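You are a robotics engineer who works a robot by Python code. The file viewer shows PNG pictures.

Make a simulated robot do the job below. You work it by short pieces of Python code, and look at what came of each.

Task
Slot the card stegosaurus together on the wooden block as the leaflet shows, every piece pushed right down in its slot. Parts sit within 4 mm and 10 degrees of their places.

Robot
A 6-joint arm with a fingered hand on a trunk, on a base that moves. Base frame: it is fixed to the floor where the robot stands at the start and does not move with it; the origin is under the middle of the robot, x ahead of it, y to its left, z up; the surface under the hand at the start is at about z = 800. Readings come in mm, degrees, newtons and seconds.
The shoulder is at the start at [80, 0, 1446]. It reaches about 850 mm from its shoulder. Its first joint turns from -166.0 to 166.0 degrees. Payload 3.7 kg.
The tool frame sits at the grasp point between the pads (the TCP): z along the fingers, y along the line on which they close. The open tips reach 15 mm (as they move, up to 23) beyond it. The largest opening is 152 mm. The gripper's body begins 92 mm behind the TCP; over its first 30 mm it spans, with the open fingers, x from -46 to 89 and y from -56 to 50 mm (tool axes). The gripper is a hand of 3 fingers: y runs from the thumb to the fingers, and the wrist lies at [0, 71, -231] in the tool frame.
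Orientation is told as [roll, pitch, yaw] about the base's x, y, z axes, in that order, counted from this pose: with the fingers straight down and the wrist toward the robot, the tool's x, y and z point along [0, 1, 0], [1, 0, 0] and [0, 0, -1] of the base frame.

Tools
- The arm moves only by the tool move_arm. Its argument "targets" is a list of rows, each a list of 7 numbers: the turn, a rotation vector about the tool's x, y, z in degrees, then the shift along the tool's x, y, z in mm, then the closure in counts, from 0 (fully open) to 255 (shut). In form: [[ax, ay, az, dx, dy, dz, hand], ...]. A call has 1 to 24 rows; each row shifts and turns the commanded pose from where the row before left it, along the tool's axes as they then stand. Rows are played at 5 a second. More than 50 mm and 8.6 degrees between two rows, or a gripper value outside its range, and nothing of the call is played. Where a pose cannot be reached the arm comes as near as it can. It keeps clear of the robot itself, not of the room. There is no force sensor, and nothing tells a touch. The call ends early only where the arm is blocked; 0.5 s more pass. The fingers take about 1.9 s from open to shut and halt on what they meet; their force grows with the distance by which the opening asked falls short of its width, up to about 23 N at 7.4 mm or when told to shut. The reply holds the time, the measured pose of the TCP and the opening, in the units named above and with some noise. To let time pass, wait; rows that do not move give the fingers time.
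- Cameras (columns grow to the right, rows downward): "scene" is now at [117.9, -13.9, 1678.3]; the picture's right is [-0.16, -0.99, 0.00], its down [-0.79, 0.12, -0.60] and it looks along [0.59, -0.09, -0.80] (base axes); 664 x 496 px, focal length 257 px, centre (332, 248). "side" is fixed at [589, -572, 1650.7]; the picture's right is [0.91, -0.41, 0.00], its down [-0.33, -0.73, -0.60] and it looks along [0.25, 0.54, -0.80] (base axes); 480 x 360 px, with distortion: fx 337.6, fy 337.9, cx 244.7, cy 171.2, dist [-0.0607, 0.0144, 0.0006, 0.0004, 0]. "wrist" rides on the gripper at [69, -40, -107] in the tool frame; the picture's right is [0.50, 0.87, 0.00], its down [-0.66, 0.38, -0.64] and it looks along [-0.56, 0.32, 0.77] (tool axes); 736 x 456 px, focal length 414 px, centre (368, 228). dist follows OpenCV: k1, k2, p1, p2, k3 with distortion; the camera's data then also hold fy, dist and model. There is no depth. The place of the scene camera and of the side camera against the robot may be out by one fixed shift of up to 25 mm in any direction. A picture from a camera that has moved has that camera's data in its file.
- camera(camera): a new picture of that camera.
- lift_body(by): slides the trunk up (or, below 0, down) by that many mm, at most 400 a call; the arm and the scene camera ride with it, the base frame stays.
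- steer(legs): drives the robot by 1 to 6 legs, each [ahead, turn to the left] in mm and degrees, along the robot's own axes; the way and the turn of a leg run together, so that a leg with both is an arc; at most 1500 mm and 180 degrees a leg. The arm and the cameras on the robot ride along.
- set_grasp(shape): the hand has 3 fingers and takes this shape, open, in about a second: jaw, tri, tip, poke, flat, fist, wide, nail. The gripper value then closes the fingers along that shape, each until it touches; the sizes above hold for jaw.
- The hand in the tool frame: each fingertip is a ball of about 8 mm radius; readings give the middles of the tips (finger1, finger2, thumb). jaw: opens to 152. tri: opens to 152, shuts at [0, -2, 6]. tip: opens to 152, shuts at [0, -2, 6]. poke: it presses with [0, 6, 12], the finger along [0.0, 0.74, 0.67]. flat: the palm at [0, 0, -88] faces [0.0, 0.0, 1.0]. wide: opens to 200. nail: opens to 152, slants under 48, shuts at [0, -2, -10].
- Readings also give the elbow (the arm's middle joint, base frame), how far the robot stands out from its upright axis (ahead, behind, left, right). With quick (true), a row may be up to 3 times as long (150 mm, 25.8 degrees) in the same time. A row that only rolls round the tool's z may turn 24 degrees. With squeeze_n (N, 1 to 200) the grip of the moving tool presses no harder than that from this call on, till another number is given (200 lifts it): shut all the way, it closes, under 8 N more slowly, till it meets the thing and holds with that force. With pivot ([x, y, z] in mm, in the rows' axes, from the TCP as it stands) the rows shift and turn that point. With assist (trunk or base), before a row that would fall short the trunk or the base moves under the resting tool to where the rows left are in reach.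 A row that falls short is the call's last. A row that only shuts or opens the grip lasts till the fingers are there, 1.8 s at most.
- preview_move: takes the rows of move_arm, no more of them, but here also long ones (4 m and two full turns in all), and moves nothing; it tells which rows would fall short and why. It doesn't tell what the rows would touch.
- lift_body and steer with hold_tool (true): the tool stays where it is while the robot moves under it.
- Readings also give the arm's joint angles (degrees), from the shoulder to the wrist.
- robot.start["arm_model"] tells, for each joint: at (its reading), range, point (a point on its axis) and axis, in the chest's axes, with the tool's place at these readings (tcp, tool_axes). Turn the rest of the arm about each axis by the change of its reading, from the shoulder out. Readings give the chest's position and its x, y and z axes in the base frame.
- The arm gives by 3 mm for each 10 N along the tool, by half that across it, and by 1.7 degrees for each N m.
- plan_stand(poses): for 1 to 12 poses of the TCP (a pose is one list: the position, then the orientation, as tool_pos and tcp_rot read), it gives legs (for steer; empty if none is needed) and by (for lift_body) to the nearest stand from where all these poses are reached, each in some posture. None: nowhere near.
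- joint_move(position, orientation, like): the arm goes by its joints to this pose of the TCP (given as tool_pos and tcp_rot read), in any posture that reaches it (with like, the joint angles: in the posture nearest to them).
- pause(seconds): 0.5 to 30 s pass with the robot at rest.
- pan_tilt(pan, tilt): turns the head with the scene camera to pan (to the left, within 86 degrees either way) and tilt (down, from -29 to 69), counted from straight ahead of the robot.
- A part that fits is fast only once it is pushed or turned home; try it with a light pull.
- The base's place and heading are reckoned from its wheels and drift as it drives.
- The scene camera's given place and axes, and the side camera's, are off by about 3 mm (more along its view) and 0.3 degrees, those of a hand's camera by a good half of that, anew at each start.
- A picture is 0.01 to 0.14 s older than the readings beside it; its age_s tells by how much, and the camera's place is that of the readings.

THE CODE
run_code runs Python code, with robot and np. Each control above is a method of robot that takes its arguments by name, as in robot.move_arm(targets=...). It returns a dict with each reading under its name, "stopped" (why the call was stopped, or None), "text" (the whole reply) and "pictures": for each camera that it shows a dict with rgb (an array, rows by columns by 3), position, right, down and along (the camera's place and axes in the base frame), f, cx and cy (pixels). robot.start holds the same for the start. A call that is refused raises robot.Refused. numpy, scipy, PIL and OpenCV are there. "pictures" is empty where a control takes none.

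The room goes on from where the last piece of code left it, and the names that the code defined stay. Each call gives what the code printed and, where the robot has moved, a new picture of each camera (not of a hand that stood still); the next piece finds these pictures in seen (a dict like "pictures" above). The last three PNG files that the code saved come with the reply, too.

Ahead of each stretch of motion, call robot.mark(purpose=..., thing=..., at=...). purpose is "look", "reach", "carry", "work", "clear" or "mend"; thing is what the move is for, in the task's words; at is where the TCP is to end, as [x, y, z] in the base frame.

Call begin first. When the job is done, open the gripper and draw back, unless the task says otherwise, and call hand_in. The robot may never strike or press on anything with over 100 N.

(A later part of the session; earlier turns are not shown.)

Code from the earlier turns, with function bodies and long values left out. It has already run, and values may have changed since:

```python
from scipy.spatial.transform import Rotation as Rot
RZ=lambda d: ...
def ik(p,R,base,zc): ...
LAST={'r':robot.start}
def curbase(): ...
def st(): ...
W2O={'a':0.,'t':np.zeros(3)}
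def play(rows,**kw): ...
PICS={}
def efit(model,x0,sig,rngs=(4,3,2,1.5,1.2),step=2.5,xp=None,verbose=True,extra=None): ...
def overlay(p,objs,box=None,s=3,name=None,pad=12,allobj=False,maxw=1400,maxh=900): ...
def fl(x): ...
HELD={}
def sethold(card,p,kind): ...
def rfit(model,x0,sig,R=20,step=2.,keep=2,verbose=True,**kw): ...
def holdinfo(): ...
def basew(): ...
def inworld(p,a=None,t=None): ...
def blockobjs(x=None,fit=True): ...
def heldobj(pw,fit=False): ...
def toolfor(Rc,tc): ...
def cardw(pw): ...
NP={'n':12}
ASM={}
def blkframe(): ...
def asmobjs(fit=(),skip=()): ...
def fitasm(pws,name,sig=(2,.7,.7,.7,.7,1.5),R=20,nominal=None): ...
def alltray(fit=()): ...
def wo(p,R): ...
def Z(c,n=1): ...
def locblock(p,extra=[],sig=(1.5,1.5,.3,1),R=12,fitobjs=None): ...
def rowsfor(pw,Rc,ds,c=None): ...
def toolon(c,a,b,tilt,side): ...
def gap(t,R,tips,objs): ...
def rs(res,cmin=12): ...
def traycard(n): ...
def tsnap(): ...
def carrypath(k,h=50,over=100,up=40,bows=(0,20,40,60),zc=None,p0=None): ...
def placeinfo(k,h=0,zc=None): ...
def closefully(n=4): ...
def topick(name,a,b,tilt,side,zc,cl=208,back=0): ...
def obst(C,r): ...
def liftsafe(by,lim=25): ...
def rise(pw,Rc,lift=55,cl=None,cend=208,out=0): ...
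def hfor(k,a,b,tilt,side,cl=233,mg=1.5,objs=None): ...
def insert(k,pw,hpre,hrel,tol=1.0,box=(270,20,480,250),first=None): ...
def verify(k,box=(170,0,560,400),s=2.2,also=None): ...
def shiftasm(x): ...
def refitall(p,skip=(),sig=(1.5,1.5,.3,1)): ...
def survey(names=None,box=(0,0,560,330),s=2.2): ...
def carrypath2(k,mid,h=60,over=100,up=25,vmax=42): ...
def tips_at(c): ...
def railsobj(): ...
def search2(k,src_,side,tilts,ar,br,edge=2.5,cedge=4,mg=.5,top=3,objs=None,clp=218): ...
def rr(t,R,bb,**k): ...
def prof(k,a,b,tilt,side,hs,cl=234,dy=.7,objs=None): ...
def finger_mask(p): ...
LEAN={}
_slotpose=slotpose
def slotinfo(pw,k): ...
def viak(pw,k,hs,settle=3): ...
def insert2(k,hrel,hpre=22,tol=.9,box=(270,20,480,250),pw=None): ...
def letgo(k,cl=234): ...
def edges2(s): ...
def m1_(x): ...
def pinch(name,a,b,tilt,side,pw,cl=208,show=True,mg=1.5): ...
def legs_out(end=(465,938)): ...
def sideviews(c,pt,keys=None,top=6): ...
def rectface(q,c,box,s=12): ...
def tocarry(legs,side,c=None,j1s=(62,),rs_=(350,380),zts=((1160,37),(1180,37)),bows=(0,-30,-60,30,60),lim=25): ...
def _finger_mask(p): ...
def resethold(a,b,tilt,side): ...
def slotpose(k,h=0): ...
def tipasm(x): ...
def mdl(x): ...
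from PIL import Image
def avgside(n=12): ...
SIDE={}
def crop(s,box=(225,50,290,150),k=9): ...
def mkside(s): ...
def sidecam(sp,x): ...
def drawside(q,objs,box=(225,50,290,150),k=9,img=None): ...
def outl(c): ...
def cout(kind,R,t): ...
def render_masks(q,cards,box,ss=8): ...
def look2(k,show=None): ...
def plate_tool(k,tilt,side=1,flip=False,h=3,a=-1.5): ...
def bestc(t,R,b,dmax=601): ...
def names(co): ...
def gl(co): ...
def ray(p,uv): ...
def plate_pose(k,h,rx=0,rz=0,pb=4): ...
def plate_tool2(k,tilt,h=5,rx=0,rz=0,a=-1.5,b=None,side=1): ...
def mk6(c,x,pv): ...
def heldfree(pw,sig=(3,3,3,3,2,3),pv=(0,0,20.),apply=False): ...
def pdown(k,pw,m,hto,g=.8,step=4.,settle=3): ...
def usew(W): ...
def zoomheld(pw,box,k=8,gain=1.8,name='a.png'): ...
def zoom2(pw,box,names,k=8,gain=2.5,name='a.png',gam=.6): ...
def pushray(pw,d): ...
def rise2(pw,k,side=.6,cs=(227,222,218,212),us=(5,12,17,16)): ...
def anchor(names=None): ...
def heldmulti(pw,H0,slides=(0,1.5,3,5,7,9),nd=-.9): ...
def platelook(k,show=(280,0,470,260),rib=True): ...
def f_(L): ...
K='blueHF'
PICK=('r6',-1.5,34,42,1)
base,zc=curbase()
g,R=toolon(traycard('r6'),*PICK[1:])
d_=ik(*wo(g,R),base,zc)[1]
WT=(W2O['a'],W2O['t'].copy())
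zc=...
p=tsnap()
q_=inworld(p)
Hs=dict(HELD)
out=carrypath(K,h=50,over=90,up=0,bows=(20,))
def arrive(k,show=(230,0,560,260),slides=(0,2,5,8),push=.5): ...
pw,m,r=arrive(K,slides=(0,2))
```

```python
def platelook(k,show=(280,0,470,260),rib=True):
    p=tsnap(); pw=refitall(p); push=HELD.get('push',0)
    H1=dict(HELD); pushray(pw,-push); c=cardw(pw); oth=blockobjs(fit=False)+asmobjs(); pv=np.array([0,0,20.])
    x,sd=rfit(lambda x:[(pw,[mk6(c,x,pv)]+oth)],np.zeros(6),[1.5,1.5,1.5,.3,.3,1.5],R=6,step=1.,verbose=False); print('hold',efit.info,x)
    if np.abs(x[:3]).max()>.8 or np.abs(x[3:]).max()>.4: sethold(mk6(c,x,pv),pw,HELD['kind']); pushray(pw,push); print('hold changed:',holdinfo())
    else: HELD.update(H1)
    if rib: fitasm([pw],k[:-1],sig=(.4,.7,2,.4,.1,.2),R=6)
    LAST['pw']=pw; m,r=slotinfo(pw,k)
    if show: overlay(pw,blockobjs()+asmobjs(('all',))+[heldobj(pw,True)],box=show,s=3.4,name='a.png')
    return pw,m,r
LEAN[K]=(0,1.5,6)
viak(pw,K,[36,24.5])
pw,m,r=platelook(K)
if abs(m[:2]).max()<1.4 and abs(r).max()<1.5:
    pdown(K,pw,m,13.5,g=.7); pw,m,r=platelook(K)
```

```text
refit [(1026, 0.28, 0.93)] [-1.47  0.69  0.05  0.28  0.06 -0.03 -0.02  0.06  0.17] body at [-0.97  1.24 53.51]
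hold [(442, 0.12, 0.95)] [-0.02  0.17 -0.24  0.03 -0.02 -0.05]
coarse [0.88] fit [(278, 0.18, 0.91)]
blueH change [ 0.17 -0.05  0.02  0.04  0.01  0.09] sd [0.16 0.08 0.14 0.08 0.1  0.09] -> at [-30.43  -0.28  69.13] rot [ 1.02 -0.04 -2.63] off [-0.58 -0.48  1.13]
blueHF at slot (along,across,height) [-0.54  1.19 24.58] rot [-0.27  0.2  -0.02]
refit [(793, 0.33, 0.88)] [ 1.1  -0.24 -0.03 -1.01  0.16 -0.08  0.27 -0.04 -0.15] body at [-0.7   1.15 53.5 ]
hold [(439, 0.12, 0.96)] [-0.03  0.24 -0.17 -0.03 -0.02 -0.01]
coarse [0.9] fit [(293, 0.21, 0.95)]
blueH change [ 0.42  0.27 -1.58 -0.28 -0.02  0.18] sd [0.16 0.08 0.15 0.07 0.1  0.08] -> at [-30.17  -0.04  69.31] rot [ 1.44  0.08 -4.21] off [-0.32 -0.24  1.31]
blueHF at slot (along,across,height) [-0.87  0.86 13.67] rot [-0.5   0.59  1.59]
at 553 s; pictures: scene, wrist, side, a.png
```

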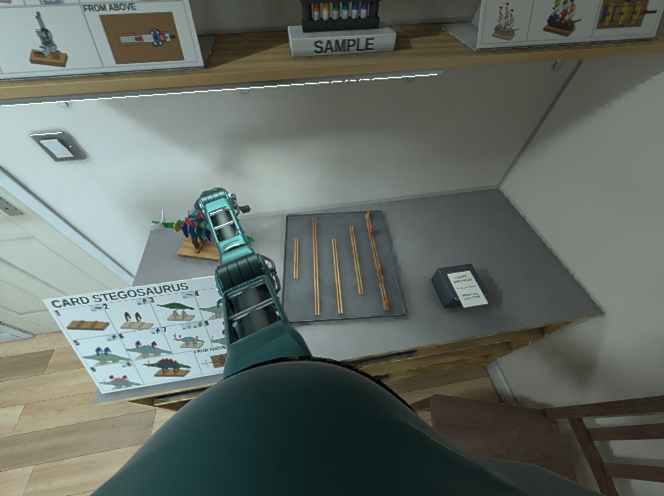

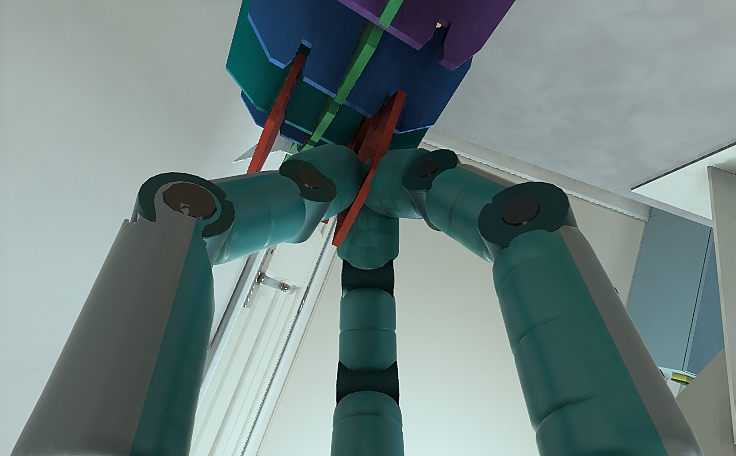

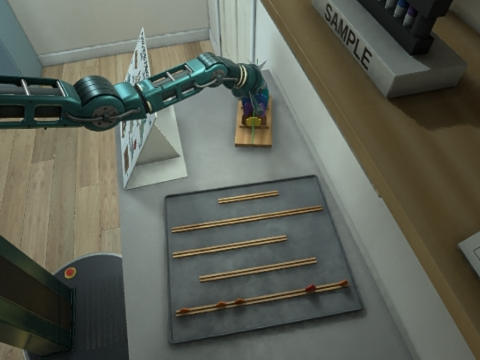

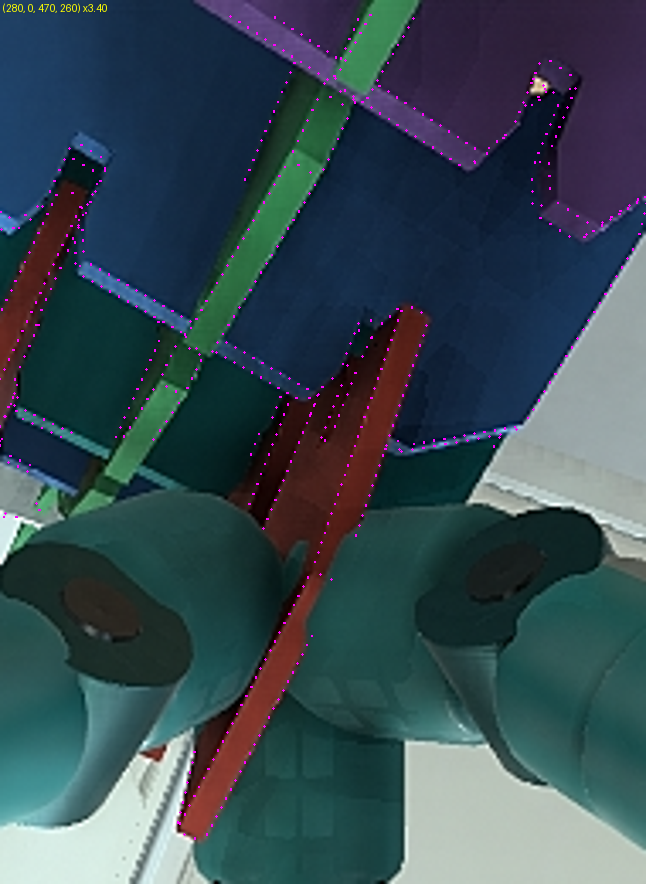

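```python
m2=m.copy(); m2[0]=0
pdown(K,pw,m2,7.0,g=.8,step=3); pw,m,r=platelook(K)
print({a:v for a,v in gap(*pw['tool'],tips_at(230),asmobjs()).items() if v<10})
```

```text
refit [(754, 0.35, 0.87)] [-1.19 -0.16  0.36 -0.03  0.53 -0.27 -0.66  0.04  0.09] body at [-1.36  1.22 53.5 ]
hold [(393, 0.11, 0.98)] [-0.18  1.06 -0.11  0.04 -0.   -0.  ]
hold changed: pinch in card [-0.78 -0.74 32.54], normal in tool [0.019, 1.0, -0.02], tilt -42.5
coarse [0.89] fit [(255, 0.19, 0.97)]
blueH change [ 0.1   1.16  0.07 -0.9  -0.03 -0.07] sd [0.17 0.08 0.17 0.07 0.1  0.07] -> at [-30.8    0.89  69.25] rot [ 1.59  1.32 -4.13] off [-0.95  0.69  1.25]
blueHF at slot (along,across,height) [-0.97 -0.73  5.88] rot [-1.8   1.43  1.11]
{'body': 5.7, 'blueH': 4.3, 'tealF': 8.4}
at 554 s; pictures: scene, wrist, side, a.png
```

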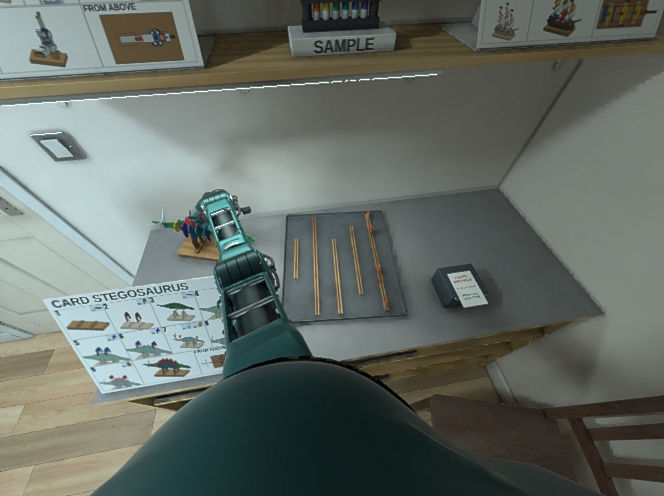

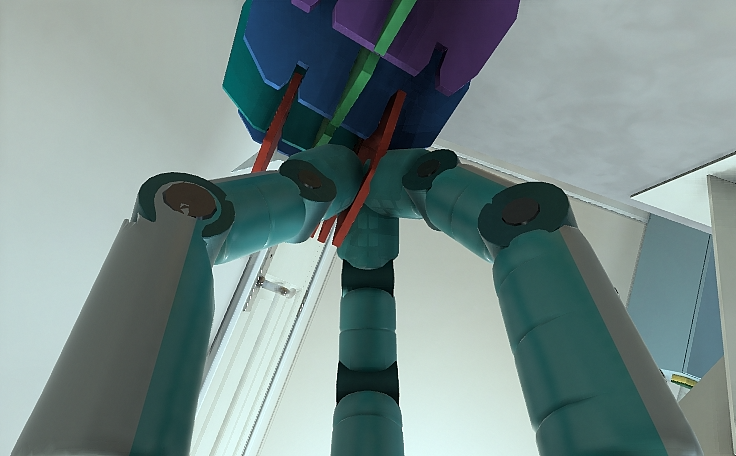

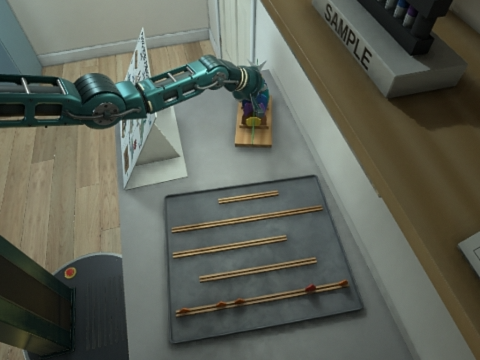

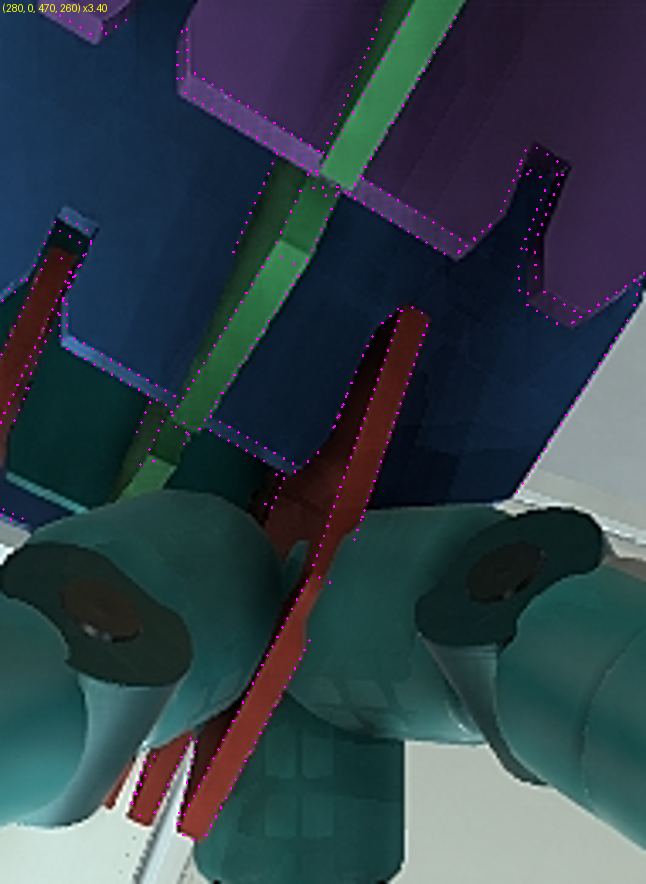

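```python
Rc,tc=_slotpose(K)
play(rowsfor(pw,Rc,[(-1.5,.5,-.6)],c=253)+Z(253,3))
pw,m,r=platelook(K,show=None); g_={a:v for a,v in gap(*pw['tool'],tips_at(230),asmobjs()).items() if v<10}; print(g_)
assert m[2]<7 and min(g_.values())>1
letgo(K,cl=231)
pw=verify(K,box=(250,0,500,280),s=3.2)
t0,R0=pw['tool']
for u in (0,5,10,20,30): print(u,{a:v for a,v in gap(t0+Rc@[0,0,u],R0,LAST['r']['fingertips'],asmobjs()).items() if v<8})
```

```text
refit [(709, 0.31, 0.84)] [ 0.67  0.76  0.15  1.38 -0.1   0.05  0.98 -0.01 -0.01] body at [-0.38  1.2  53.5 ]
hold [(407, 0.12, 0.98)] [-0.05  0.28  0.02  0.1   0.02 -0.06]
coarse [0.84] fit [(261, 0.2, 0.96)]
blueH change [ 0.03 -1.18  2.18  0.85  0.   -0.68] sd [0.17 0.08 0.19 0.06 0.1  0.07] -> at [-29.86   0.05  68.55] rot [ 1.6   0.1  -1.96] off [-0.01 -0.15  0.55]
blueHF at slot (along,across,height) [-1.25 -0.17  6.23] rot [-0.61  2.12 -1.25]
{'body': 5.2, 'blueH': 4.6, 'tealF': 8.8}
open [[12.8, 8.2, 6.4], [-12.9, 8.4, 6.3], [-0.1, -14.7, 5.7]]
block fit [(713, 0.37, 0.81)] shift [-0.02  0.03 -0.07 -0.25 -0.    0.06]
refit [(716, 0.4, 0.81)] [ 0.02  0.01 -0.01  0.   -0.04  0.02  0.02 -0.   -0.09] body at [-0.36  1.18 53.5 ]
coarse [0.94] fit [(177, 0.11, 0.99)]
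blueHF change [-1.03  1.29  1.3  -0.51  0.07 -0.83] sd [0.24 1.   0.17 0.42 0.12 0.21] -> at [-30.9   16.14 107.5 ] rot [-1.01 -0.29 -0.68] off [-1.05 -0.06 -0.3 ]
0 {'body': 5.9, 'blueH': 4.6, 'blueHF': 1.2}
5 {'blueHF': 1.1}
10 {'blueHF': 1.5}
20 {'blueHF': 3.8}
30 {'blueHF': 7.4}
at 557 s; pictures: scene, wrist, side, a.png
```

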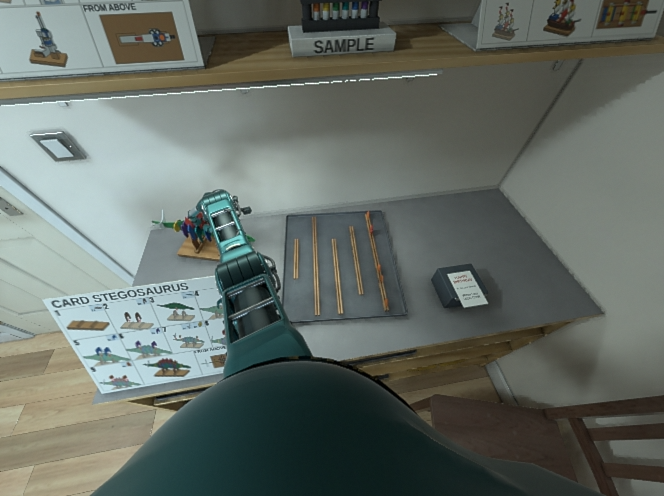

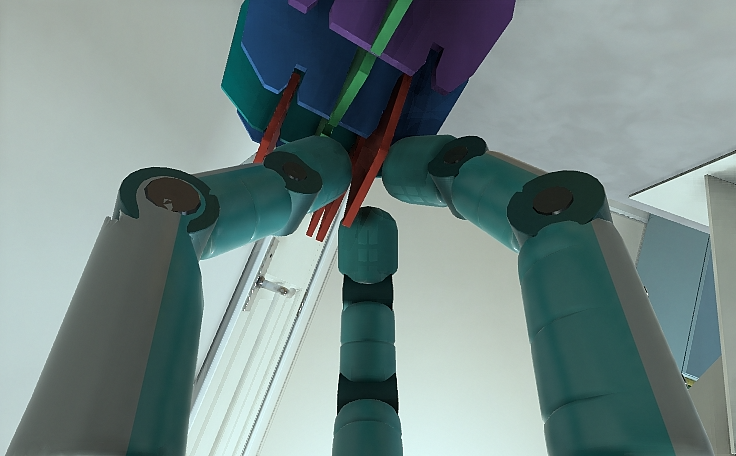

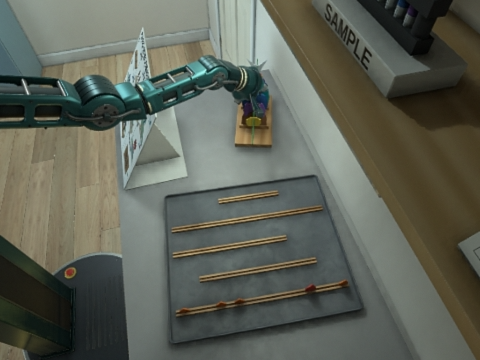

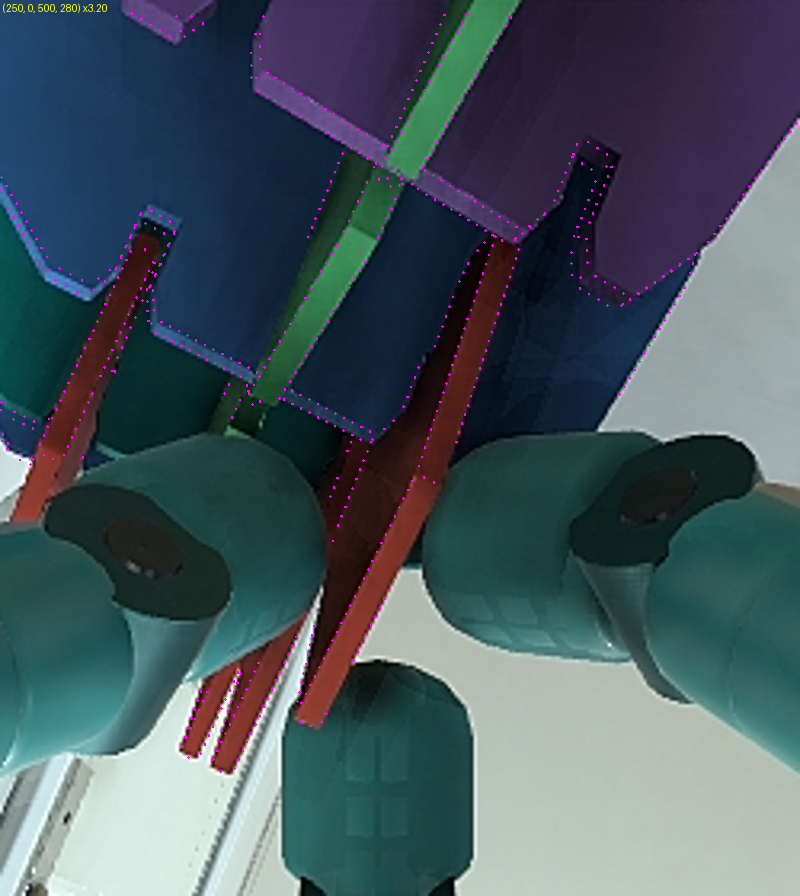

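```python
rise2(pw,K,side=0)
p=tsnap(); pw=refitall(p)
for k in ('blueH','blueHF'): fitasm([pw],k,sig=(1.,1.,3,.5,.3,.5),R=8)
overlay(pw,blockobjs()+asmobjs(('all',)),box=(230,0,550,220),s=3.2,name='b.png')
WB=(W2O['a'],W2O['t'].copy()); b=basew(); print('block frame',b); anchor(['blueH','blueHF'])
for tl in (38,42,46):
  for ln in ((0,0),(-1.5,0),(-3,0)):
    t,R=plate_tool2('blueHW',tl,h=6.5,rx=ln[0],rz=ln[1],a=-1,b=36); print(tl,ln,rr(t,R,b),{a:v for a,v in gap(t,R,tips_at(231),asmobjs()).items() if v<8})
usew(WT)
for tl in (38,42,46):
    t,R=toolon(traycard('r5'),-1,37,tl,1); print('r5',tl,rr(t,R,basew()))
```

```text
5 {'blueHF': 1.1}
17 {}
34 {}
50 {}
refit [(1030, 0.23, 0.95)] [-0.52 -0.7  -0.33 -1.27  0.18 -0.09 -0.85  0.01 -0.12] body at [-1.21  1.15 53.5 ]
coarse [0.95] fit [(93, 0.14, 0.99)]
blueH change [-0.73 -0.83  0.12  0.55  0.13  0.2 ] sd [0.44 0.25 0.31 0.23 0.28 0.36] -> at [-30.59  -0.5   68.75] rot [ 0.86 -0.93 -1.85] off [-0.74 -0.7   0.75]
coarse [0.8] fit [(138, 0.24, 0.98)]
blueHF change [-0.21  0.08  0.06  0.27 -0.18  0.45] sd [0.19 0.64 0.16 0.41 0.12 0.33] -> at [-31.49  16.05 107.91] rot [-1.34 -0.22 -0.62] off [-1.64 -0.15  0.11]
block frame [158.92  -5.82   0.31]
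blueH [ 0.22 -0.46  0.57] [ 0.83 -1.68 -1.58]
blueHF [-0.71 -0.03 -0.36] [-0.41  0.63  1.23]
38 (0, 0) c24@1280(1280-1280 m31) {'body': 3.5, 'blueH': 7.6, 'blueHF': 7.7}
38 (-1.5, 0) c30@1300(1290-1300 m32) {'body': 3.1, 'blueH': 7.3, 'blueHF': 7.0}
38 (-3, 0) c30@1310(1300-1310 m34) {'body': 2.7, 'blueH': 7.1, 'blueHF': 6.3}
42 (0, 0) c29@1300(1290-1300 m33) {'body': 2.7, 'blueH': 6.7, 'blueHF': 7.5}
42 (-1.5, 0) c30@1310(1300-1310 m34) {'body': 2.3, 'blueH': 6.4, 'blueHF': 6.8}
42 (-3, 0) c40@1330(1310-1330 m35) {'body': 1.8, 'blueH': 6.2, 'blueHF': 6.1}
46 (0, 0) c31@1310(1300-1310 m34) {'body': 1.9, 'blueH': 5.8, 'blueHF': 7.2}
46 (-1.5, 0) c33@1320(1300-1320 m37) {'body': 1.5, 'blueH': 5.5, 'blueHF': 6.5}
46 (-3, 0) c35@1330(1310-1330 m37) {'body': 1.0, 'blueH': 5.3, 'blueHF': 5.8}
r5 38 c69@1290(1090-1290 m52)
r5 42 c63@1300(1120-1300 m56)
r5 46 c57@1290(1140-1310 m59)
at 558 s; pictures: scene, wrist, side, b.png
```

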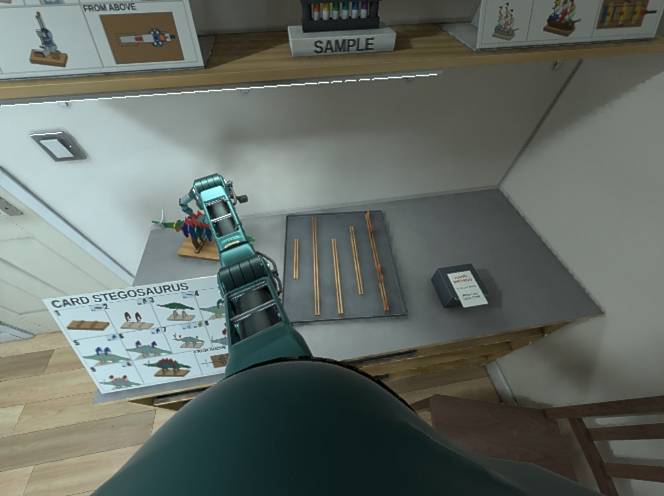

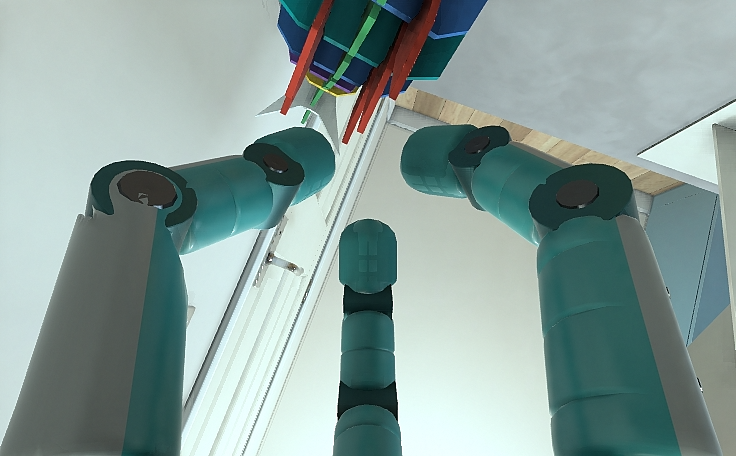

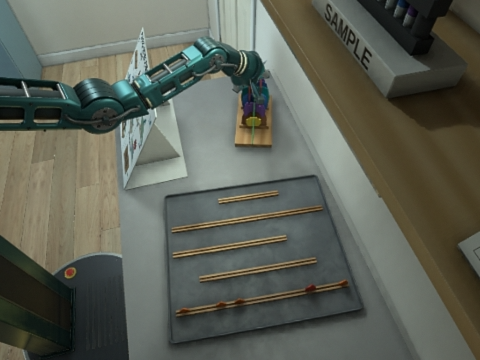

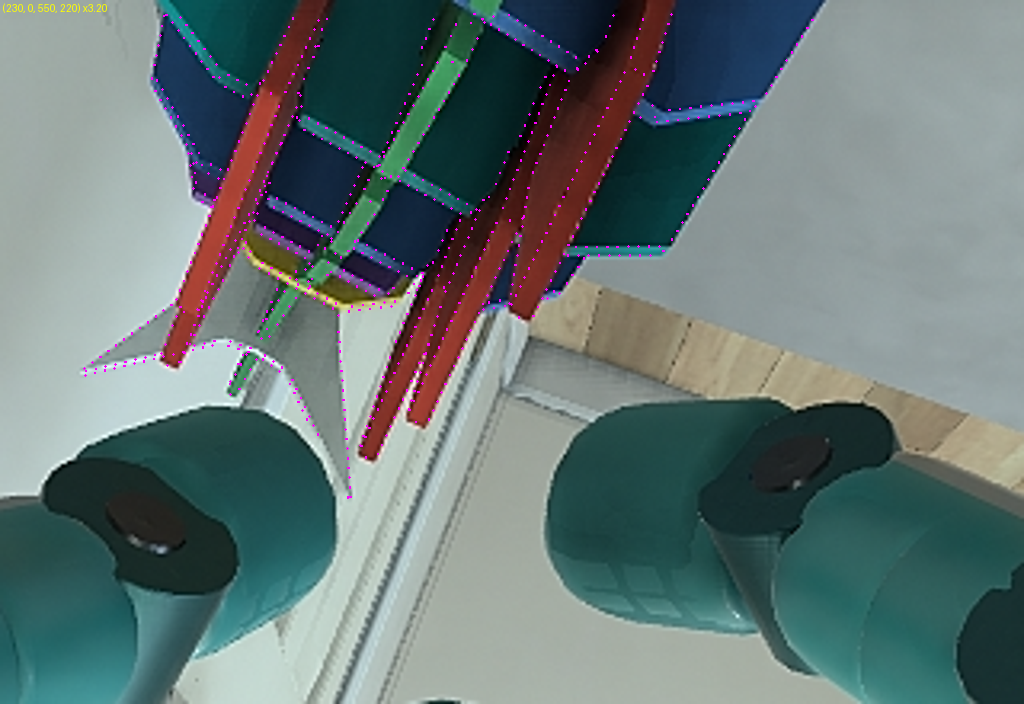

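```python
K='blueHW'; PICK=('r5',-2.2,36.3,42,1)
pw=topick(*PICK,zc=1275,cl=212)
assert efit.info[0][2]>.85
pw=pinch(*PICK,pw,cl=212)
WT=(W2O['a'],W2O['t'].copy()); usew(WB)
LEAN[K]=(-1,1,6)
for zc in (1305,1315,1325):
    print(zc); 
    for h in (40,7): 
        try: placeinfo(K,h,zc)
        except Exception as e: print(e)
```

```text
reach at pinch 587
approach {'leaf': 54, 'wall': 99, 'shelf': 145, 'handle': 491, 'table': 191, 'model': 31} bow 0 end [ 20.  43.   0.  58. -36. -57. -81.] {'leaf': 200, 'wall': 169, 'shelf': 280, 'handle': 950, 'table': 108}
coarse [0.93, 0.79] fit [(809, 0.24, 0.99)]
tray shift [0.44 0.03 0.06 1.97] sd [0.09 0.02 0.02 0.03] base [153.77   3.77  -0.5 ] dz 1.8
hover err [ 0.04  2.64 -1.41]
nearest rail6 9.1
coarse [0.84] fit [(735, 0.21, 0.94)]
tray shift [-0.69  1.25  0.02 -2.27] sd [0.09 0.01 0.02 0.02] base [154.9    2.89  -0.52] dz -0.5
piece [ 0.51  0.14 -0.36] [(297, 0.12, 0.98)]
err [-0.54 -0.45  1.34] [ 0.15  0.11 -0.02]
[[4.3, 3.0, 4.8], [-6.5, 3.5, 3.8], [0.3, -8.7, 5.8]]
held fit [(178, 0.1, 0.94)] q 0.94 change [-0.99 -0.14  1.2  -0.9   1.33  1.69] | pinch in card [-1.31 -1.3  34.58], normal in tool [0.027, 1.0, 0.001], tilt -42.0
[[4.3, 3.0, 4.8], [-6.5, 3.5, 3.8], [0.3, -8.7, 5.8]]
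1305
h 40 reach 592 [ -17.   60.    0.   39.    2.  -43. -128.] {'leaf': 37, 'wall': 94, 'shelf': 152, 'handle': 476, 'table': 223} open {} shut {}
h 7 reach 601 [ -17.   61.    0.   30.    2.  -35. -128.] {'leaf': 34, 'wall': 93, 'shelf': 185, 'handle': 475, 'table': 190} open {'body': 2.1, 'blueH': 6.2, 'tealW': 10.5, 'blueHF': 8.2} shut {'body': 8.2, 'blueH': 9.7, 'blueHF': 9.7}
1315
h 40 reach 595 [ -17.   60.    0.   37.    2.  -41. -128.] {'leaf': 44, 'wall': 94, 'shelf': 152, 'handle': 476, 'table': 223} open {} shut {}
h 7 reach 604 [ -17.   62.    0.   25.    3.  -31. -129.] {'leaf': 44, 'wall': 93, 'shelf': 185, 'handle': 475, 'table': 190} open {'body': 2.1, 'blueH': 6.2, 'tealW': 10.5, 'blueHF': 8.2} shut {'body': 8.2, 'blueH': 9.7, 'blueHF': 9.7}
1325
h 40 reach 597 [ -17.   61.    0.   35.    2.  -39. -128.] {'leaf': 51, 'wall': 94, 'shelf': 152, 'handle': 476, 'table': 223} open {} shut {}
h 7 reach 607 [ -17.   65.    0.   17.    3.  -26. -129.] {'leaf': 61, 'wall': 93, 'shelf': 185, 'handle': 475, 'table': 190} open {'body': 2.1, 'blueH': 6.2, 'tealW': 10.5, 'blueHF': 8.2} shut {'body': 8.2, 'blueH': 9.7, 'blueHF': 9.7}
at 567 s; pictures: scene, wrist, side, a.png
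```

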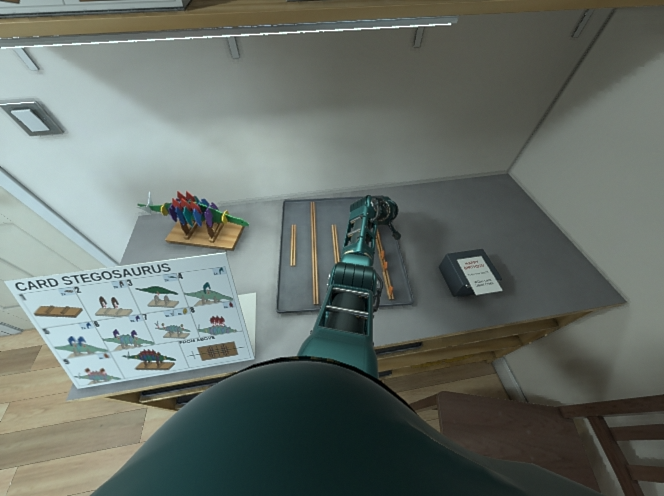

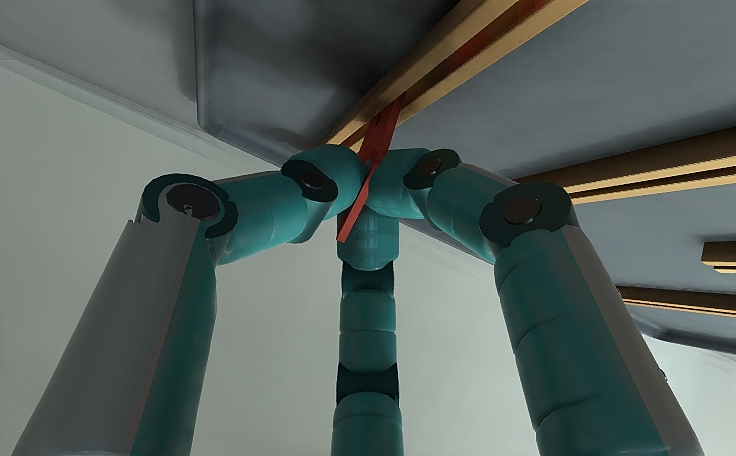

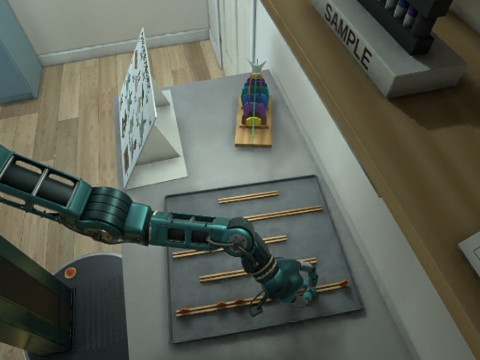

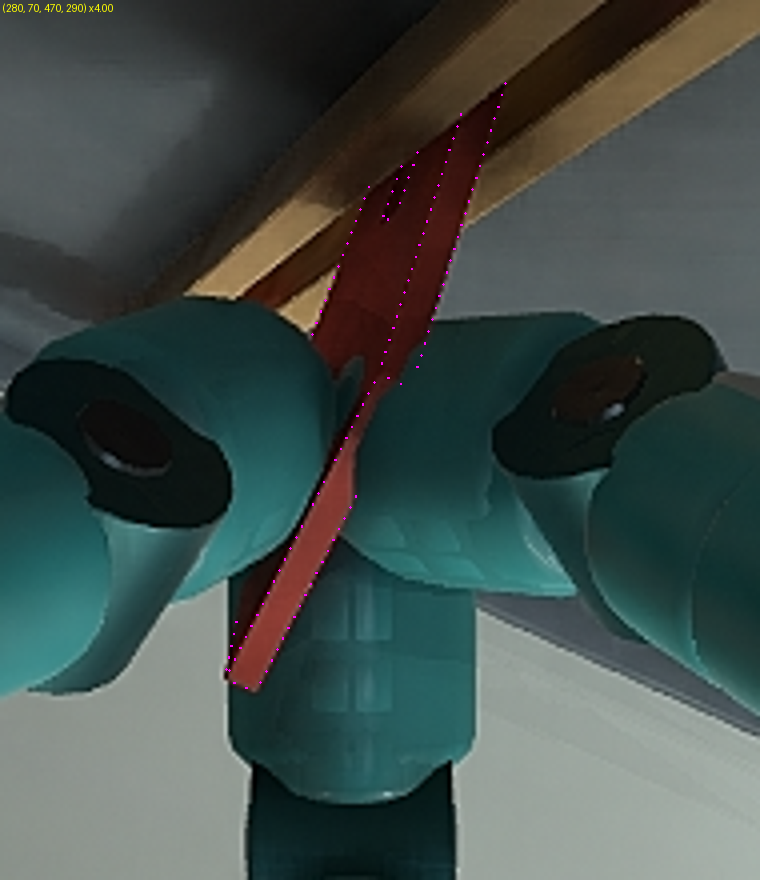

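```python
robot.mark(purpose='carry',thing='red plate',at=fl(toolfor(*slotpose(K,7))[0]))
liftsafe(1315-curbase()[1])
p=tsnap(); q_=inworld(p); Hs=dict(HELD); heldmulti(q_,Hs,slides=(0,3))
placeinfo(K,7)
out=carrypath(K,h=45,over=90,up=0,bows=(20,40,60)); o_=max(out,key=lambda o:min(o[0],o[3]['model']+15)); assert o_[0]>33 and o_[3]['d']<603
r=play(o_[2]+Z(253,3)); print(r.get('stopped'))
pw,m,r=arrive(K,slides=(0,2,5)); placeinfo(K,7)
```

```text
trunk 1277 by 38 {'leaf': 203, 'wall': 151, 'shelf': 282, 'handle': 947, 'table': 66}
0 [(416, 0.12, 0.95)] pinch in card [-0.09 -1.   34.28], normal in tool [0.027, 1.0, -0.006], tilt -42.3
3 [(416, 0.12, 0.95)] pinch in card [-0.09 -1.   34.28], normal in tool [0.027, 1.0, -0.006], tilt -42.3
taken pinch in card [-0.09 -1.   34.28], normal in tool [0.027, 1.0, -0.006], tilt -42.3
h 7 reach 603 [ -17.   62.    0.   27.    2.  -32. -128.] {'leaf': 41, 'wall': 94, 'shelf': 187, 'handle': 474, 'table': 189} open {'body': 1.3, 'blueH': 5.0, 'tealW': 9.6, 'blueHF': 7.3} shut {'body': 7.6, 'blueH': 9.1, 'tealW': 11.9, 'blueHF': 9.4}
20 {'leaf': 42, 'wall': 73, 'shelf': 106, 'handle': 474, 'table': 107, 'model': 22, 'held': 40, 'd': 593} 18
40 {'leaf': 42, 'wall': 73, 'shelf': 106, 'handle': 474, 'table': 109, 'model': 22, 'held': 40, 'd': 593} 18
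60 {'leaf': 42, 'wall': 74, 'shelf': 102, 'handle': 474, 'table': 110, 'model': 22, 'held': 41, 'd': 593} 18
None
block fit [(1182, 0.29, 0.92)] shift [ 0.7   0.7   0.06  2.26  0.03 -0.14]
refit [(1144, 0.28, 0.97)] [ 0.01 -0.01  0.   -0.01  0.09 -0.05 -0.   -0.    0.14] body at [-1.21  1.19 53.5 ]
0 [(421, 0.09, 0.95)] pinch in card [ 0.01 -1.01 34.2 ], normal in tool [0.032, 0.999, -0.005], tilt -42.5
2 [(424, 0.09, 0.95)] pinch in card [ 0.01 -1.01 34.2 ], normal in tool [0.032, 0.999, -0.005], tilt -42.5
5 [(328, 0.34, 0.7)] pinch in card [ 0.77 -1.31 40.16], normal in tool [0.079, 0.997, 0.009], tilt -47.6
taken pinch in card [ 0.01 -1.01 34.2 ], normal in tool [0.032, 0.999, -0.005], tilt -42.5
coarse [0.95] fit [(202, 0.2, 0.96)]
blueH change [ 0.05 -0.36  0.15  0.25  0.03  0.09] sd [0.25 0.1  0.14 0.14 0.15 0.18] -> at [-30.57  -0.75  68.84] rot [ 0.9  -1.15 -1.7 ] off [-0.72 -0.95  0.84]
blueHW at slot (along,across,height) [ 0.14  0.47 45.78] rot [ 0.12 -0.21 -0.29]
h 7 reach 603 [ -17.   62.    0.   27.    3.  -32. -128.] {'leaf': 40, 'wall': 94, 'shelf': 187, 'handle': 474, 'table': 189} open {'body': 1.6, 'blueH': 5.3, 'tealW': 10.1, 'blueHF': 7.3} shut {'body': 7.8, 'blueH': 9.3, 'blueHF': 8.8}
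at 573 s; pictures: scene, wrist, side, a.png
```

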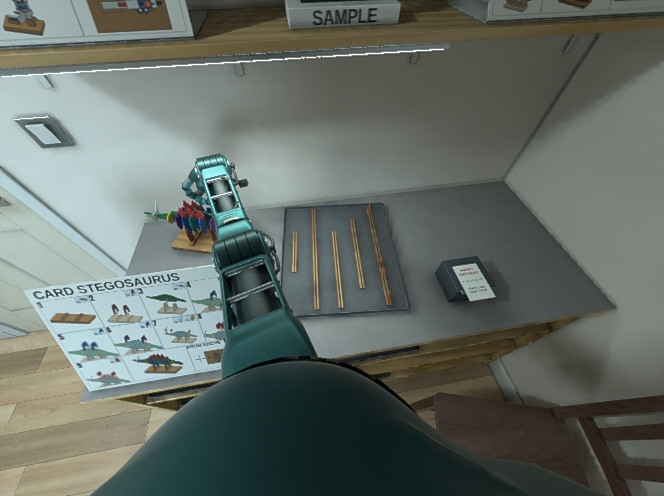

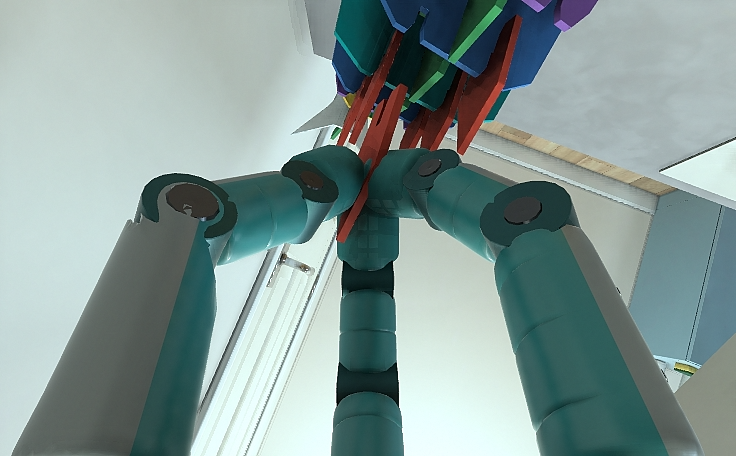

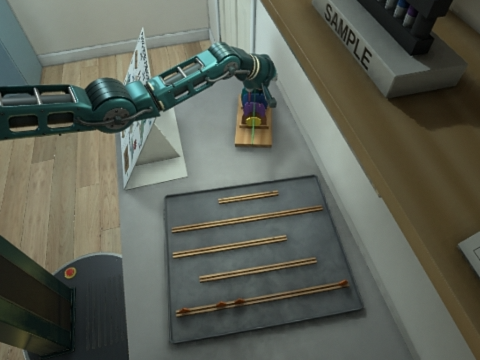

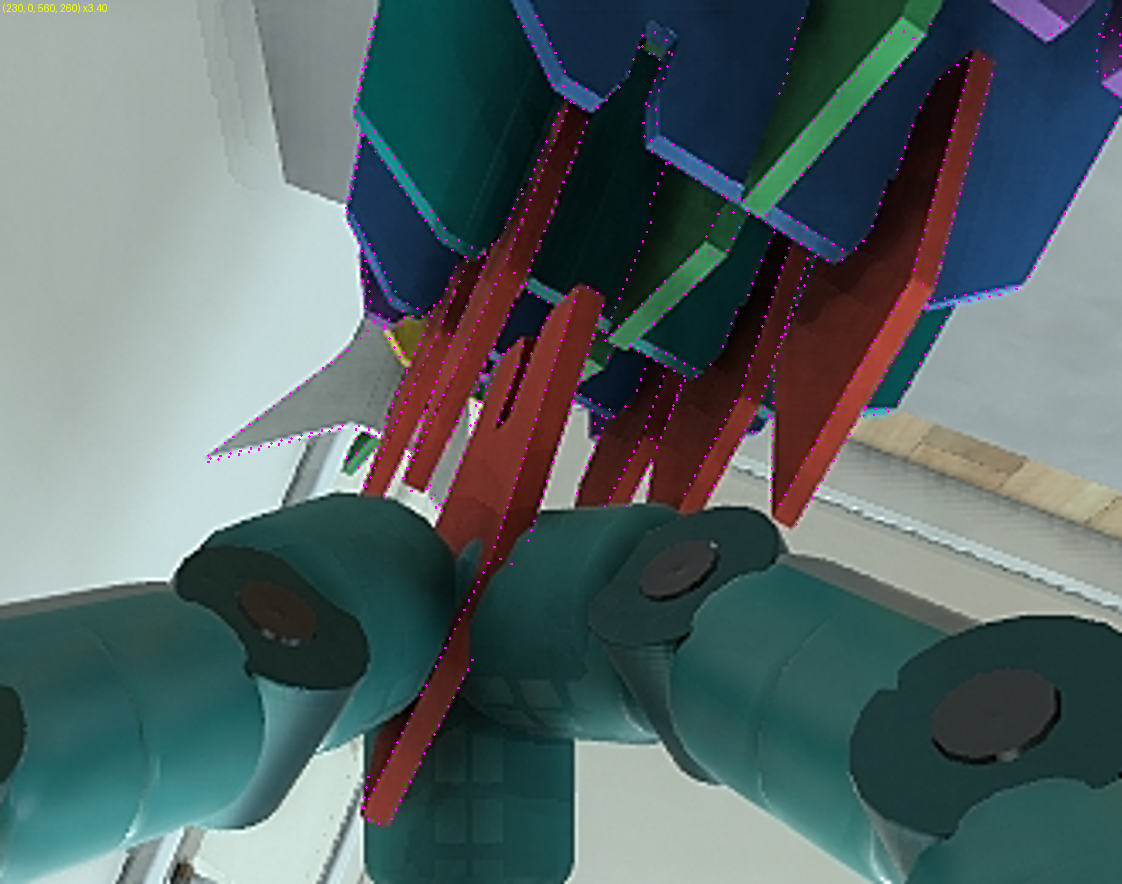

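```python
LEAN[K]=(-1.5,.7,6); placeinfo(K,7)
viak(pw,K,[35,24.5])
pw,m,r=platelook(K)
if abs(m[:2]).max()<1.4 and abs(r).max()<1.5:
    pdown(K,pw,m,13.5,g=.7); pw,m,r=platelook(K)
```

```text
h 7 reach 602 [ -17.   61.    0.   29.    2.  -32. -127.] {'leaf': 36, 'wall': 94, 'shelf': 188, 'handle': 474, 'table': 189} open {'body': 1.4, 'blueH': 5.2, 'tealW': 10.2, 'blueHF': 7.0} shut {'body': 7.6, 'blueH': 9.2, 'blueHF': 8.4}
refit [(902, 0.26, 0.93)] [-0.18 -0.09 -0.18 -0.71  0.26 -0.13 -0.15  0.    0.07] body at [-1.37  1.21 53.5 ]
hold [(435, 0.11, 0.97)] [-0.15  0.27 -0.07  0.09  0.01  0.01]
coarse [0.89] fit [(250, 0.18, 0.97)]
blueH change [-0.26  0.12  0.11 -0.16 -0.03 -0.12] sd [0.16 0.09 0.13 0.08 0.1  0.09] -> at [-30.75  -0.58  68.72] rot [ 0.64 -0.96 -1.59] off [-0.9  -0.78  0.72]
blueHW at slot (along,across,height) [-1.61 -0.65 24.82] rot [-0.17 -0.14 -0.01]
at 575 s; pictures: scene, wrist, side, a.png
```

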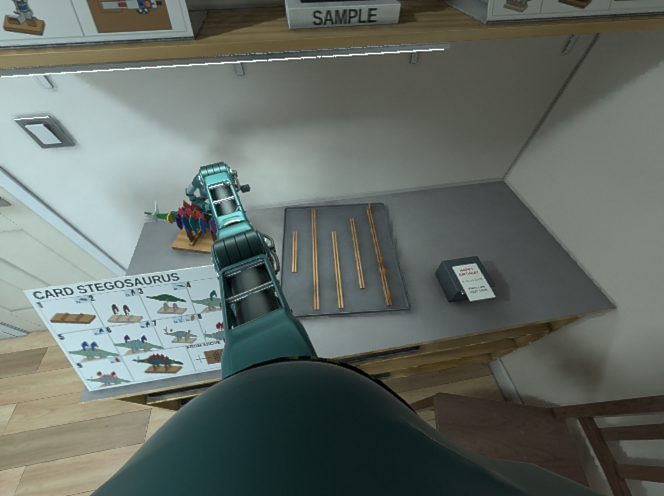

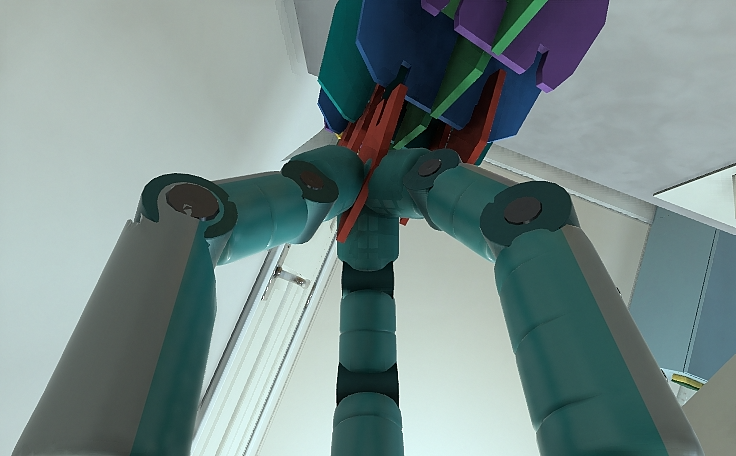

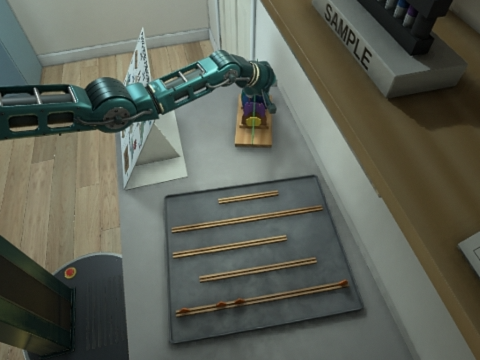

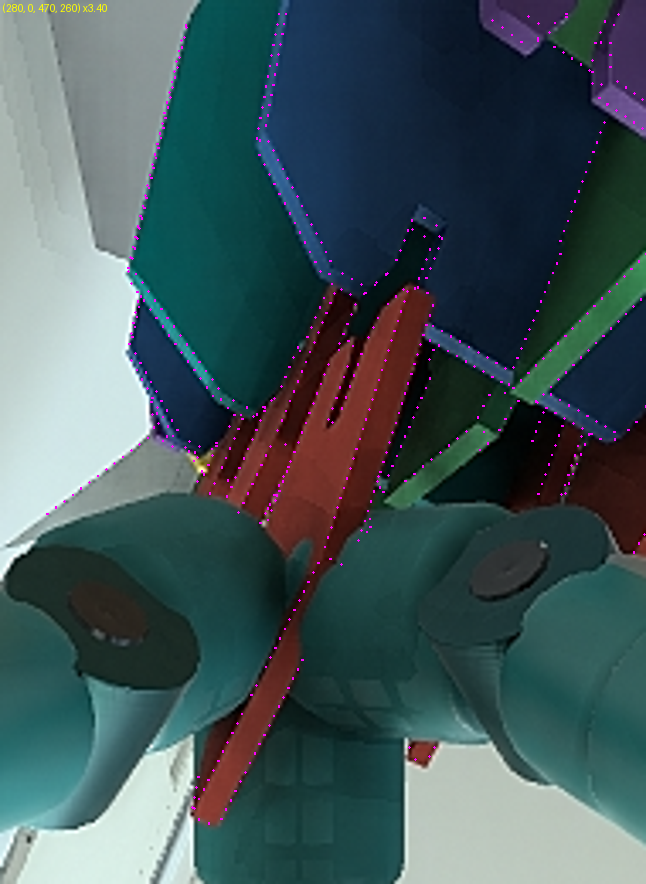

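```python
pdown(K,pw,m,13.5,g=.9); pw,m,r=platelook(K)
if abs(m[0])<1.3 and abs(m[1])<1.2:
    pdown(K,pw,m-[.3,0,0],7.6,g=.6,step=3); pw,m,r=platelook(K)
    print({a:v for a,v in gap(*pw['tool'],tips_at(231),asmobjs()).items() if v<10})
```

```text
refit [(761, 0.37, 0.85)] [ 0.31 -1.64  0.69 -1.02  0.1  -0.04  1.23 -0.04 -1.97] body at [-0.14  0.62 53.47]
hold [(410, 0.11, 0.96)] [-0.54  0.63 -0.44  0.11 -0.02  0.14]
coarse [0.87] fit [(223, 0.17, 0.98)]
blueH change [-0.06 -0.62 -0.13  0.25 -0.01 -0.04] sd [0.16 0.1  0.16 0.08 0.1  0.09] -> at [-29.54  -0.9   68.71] rot [ 0.6  -3.55 -1.72] off [ 0.31 -1.1   0.71]
blueHW at slot (along,across,height) [-0.65 -0.02 11.49] rot [ 2.49  0.17 -0.49]
refit [(758, 0.31, 0.87)] [-1.76 -2.26  0.02  1.12 -0.19  0.02  2.62  0.03  0.07] body at [ 2.48  0.67 53.47]
hold [(384, 0.11, 0.96)] [-0.43  0.36 -0.41  0.01 -0.    0.18]
coarse [0.86] fit [(212, 0.2, 0.98)]
blueH change [-0.23  0.69  2.06 -0.61 -0.03 -0.26] sd [0.18 0.12 0.2  0.09 0.1  0.11] -> at [-26.93  -0.28  68.41] rot [ 0.32 -2.8   0.33] off [ 2.92 -0.48  0.41]
blueHW at slot (along,across,height) [-0.37  0.01  8.19] rot [ 1.65  0.19 -2.56]
{'body': 2.3, 'blueH': 6.3, 'tealW': 9.1, 'blueHF': 7.1}
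at 579 s; pictures: scene, wrist, side, a.png
```

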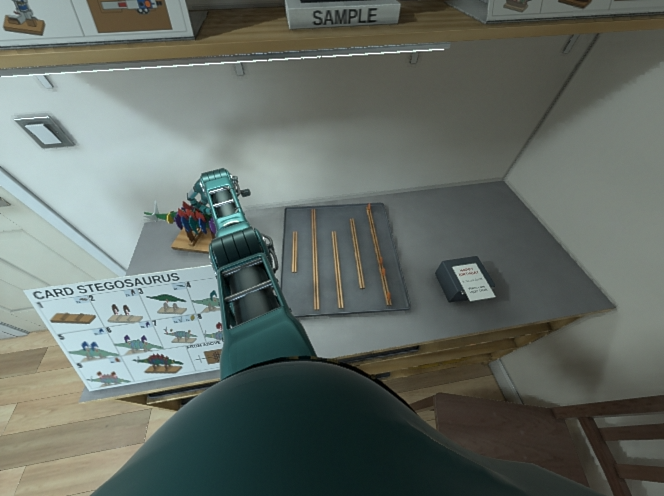

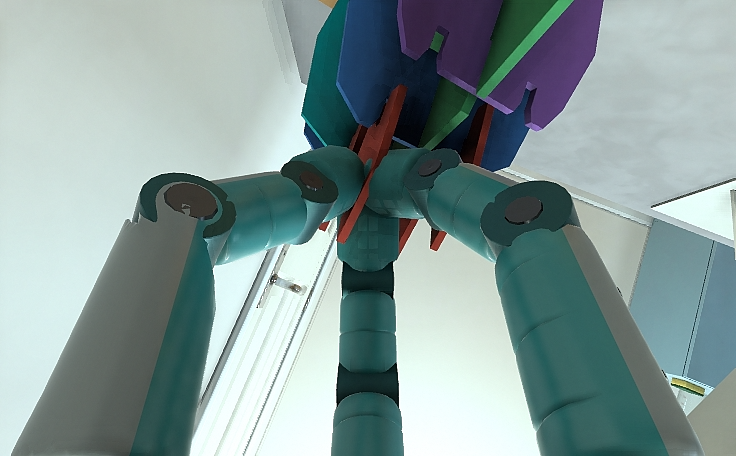

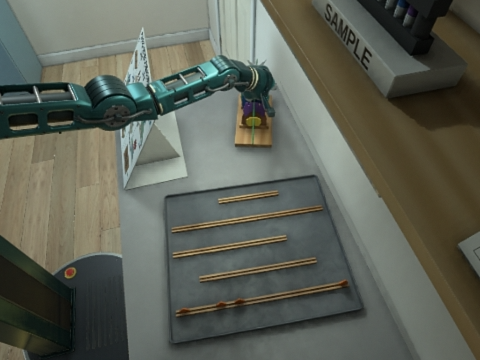

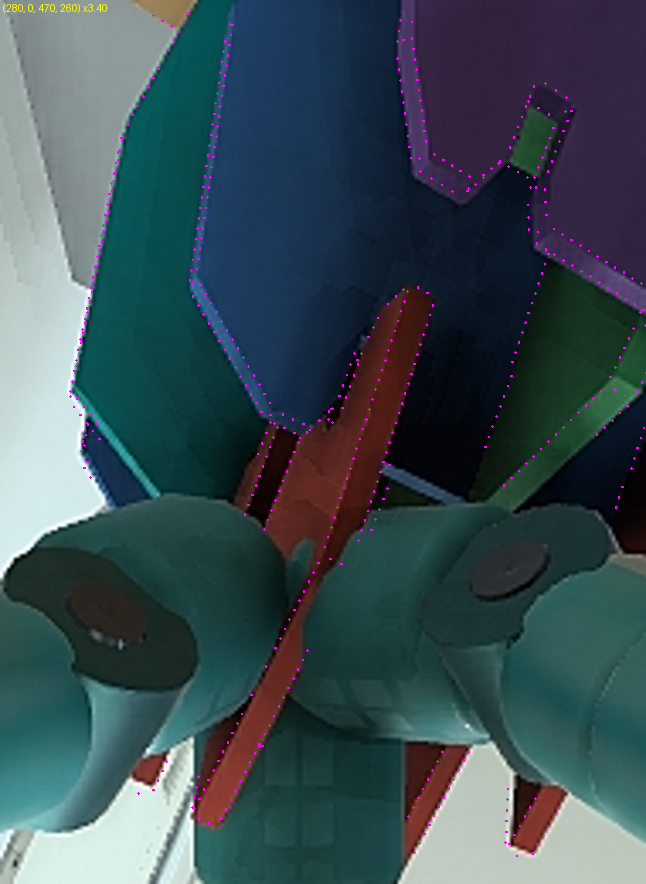

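```python
Rb,tb=blkframe()
for i in range(NP['n']-3,NP['n']+1):
    p_=PICS['w%d'%i]; q_=inworld(p_,*WB); t_=q_['tool'][0]; q2=p_['pw']; print(i,'readings',Rb.T@(t_-tb),'fitted',Rb.T@(q2['tool'][0]-tb),Rot.from_matrix(Rb.T@q2['tool'][1]@q_['tool'][1].T@Rb).as_rotvec(degrees=True))
print(Rot.from_matrix(ASM['body'][1]@RZ(180)).as_rotvec(degrees=True))
SIDE['hw']=avgside()
Image.fromarray(np.hstack([crop(SIDE['d2']),crop(SIDE['hw'])])).save('b.png')
overlay(pw,blockobjs()+asmobjs(('all',)),box=(270,0,620,200),s=3.6,name='a.png')
```

```text
220 readings [-35.82 -10.17 195.47] fitted [-37.03  -9.78 193.16] [-0.   -0.1  -0.06]
221 readings [-36.72 -11.18 173.74] fitted [-38.13 -11.03 172.01] [-0.   -0.29  0.12]
222 readings [-35.8   -9.9  159.91] fitted [-35.53  -8.35 159.33] [ 0.01 -0.11 -0.58]
223 readings [-35.32  -9.68 157.1 ] fitted [-31.69  -8.6  155.58] [-0.07  0.17 -0.6 ]
[-0.94 -0.05 -0.26]
at 579 s; pictures: b.png, a.png
```

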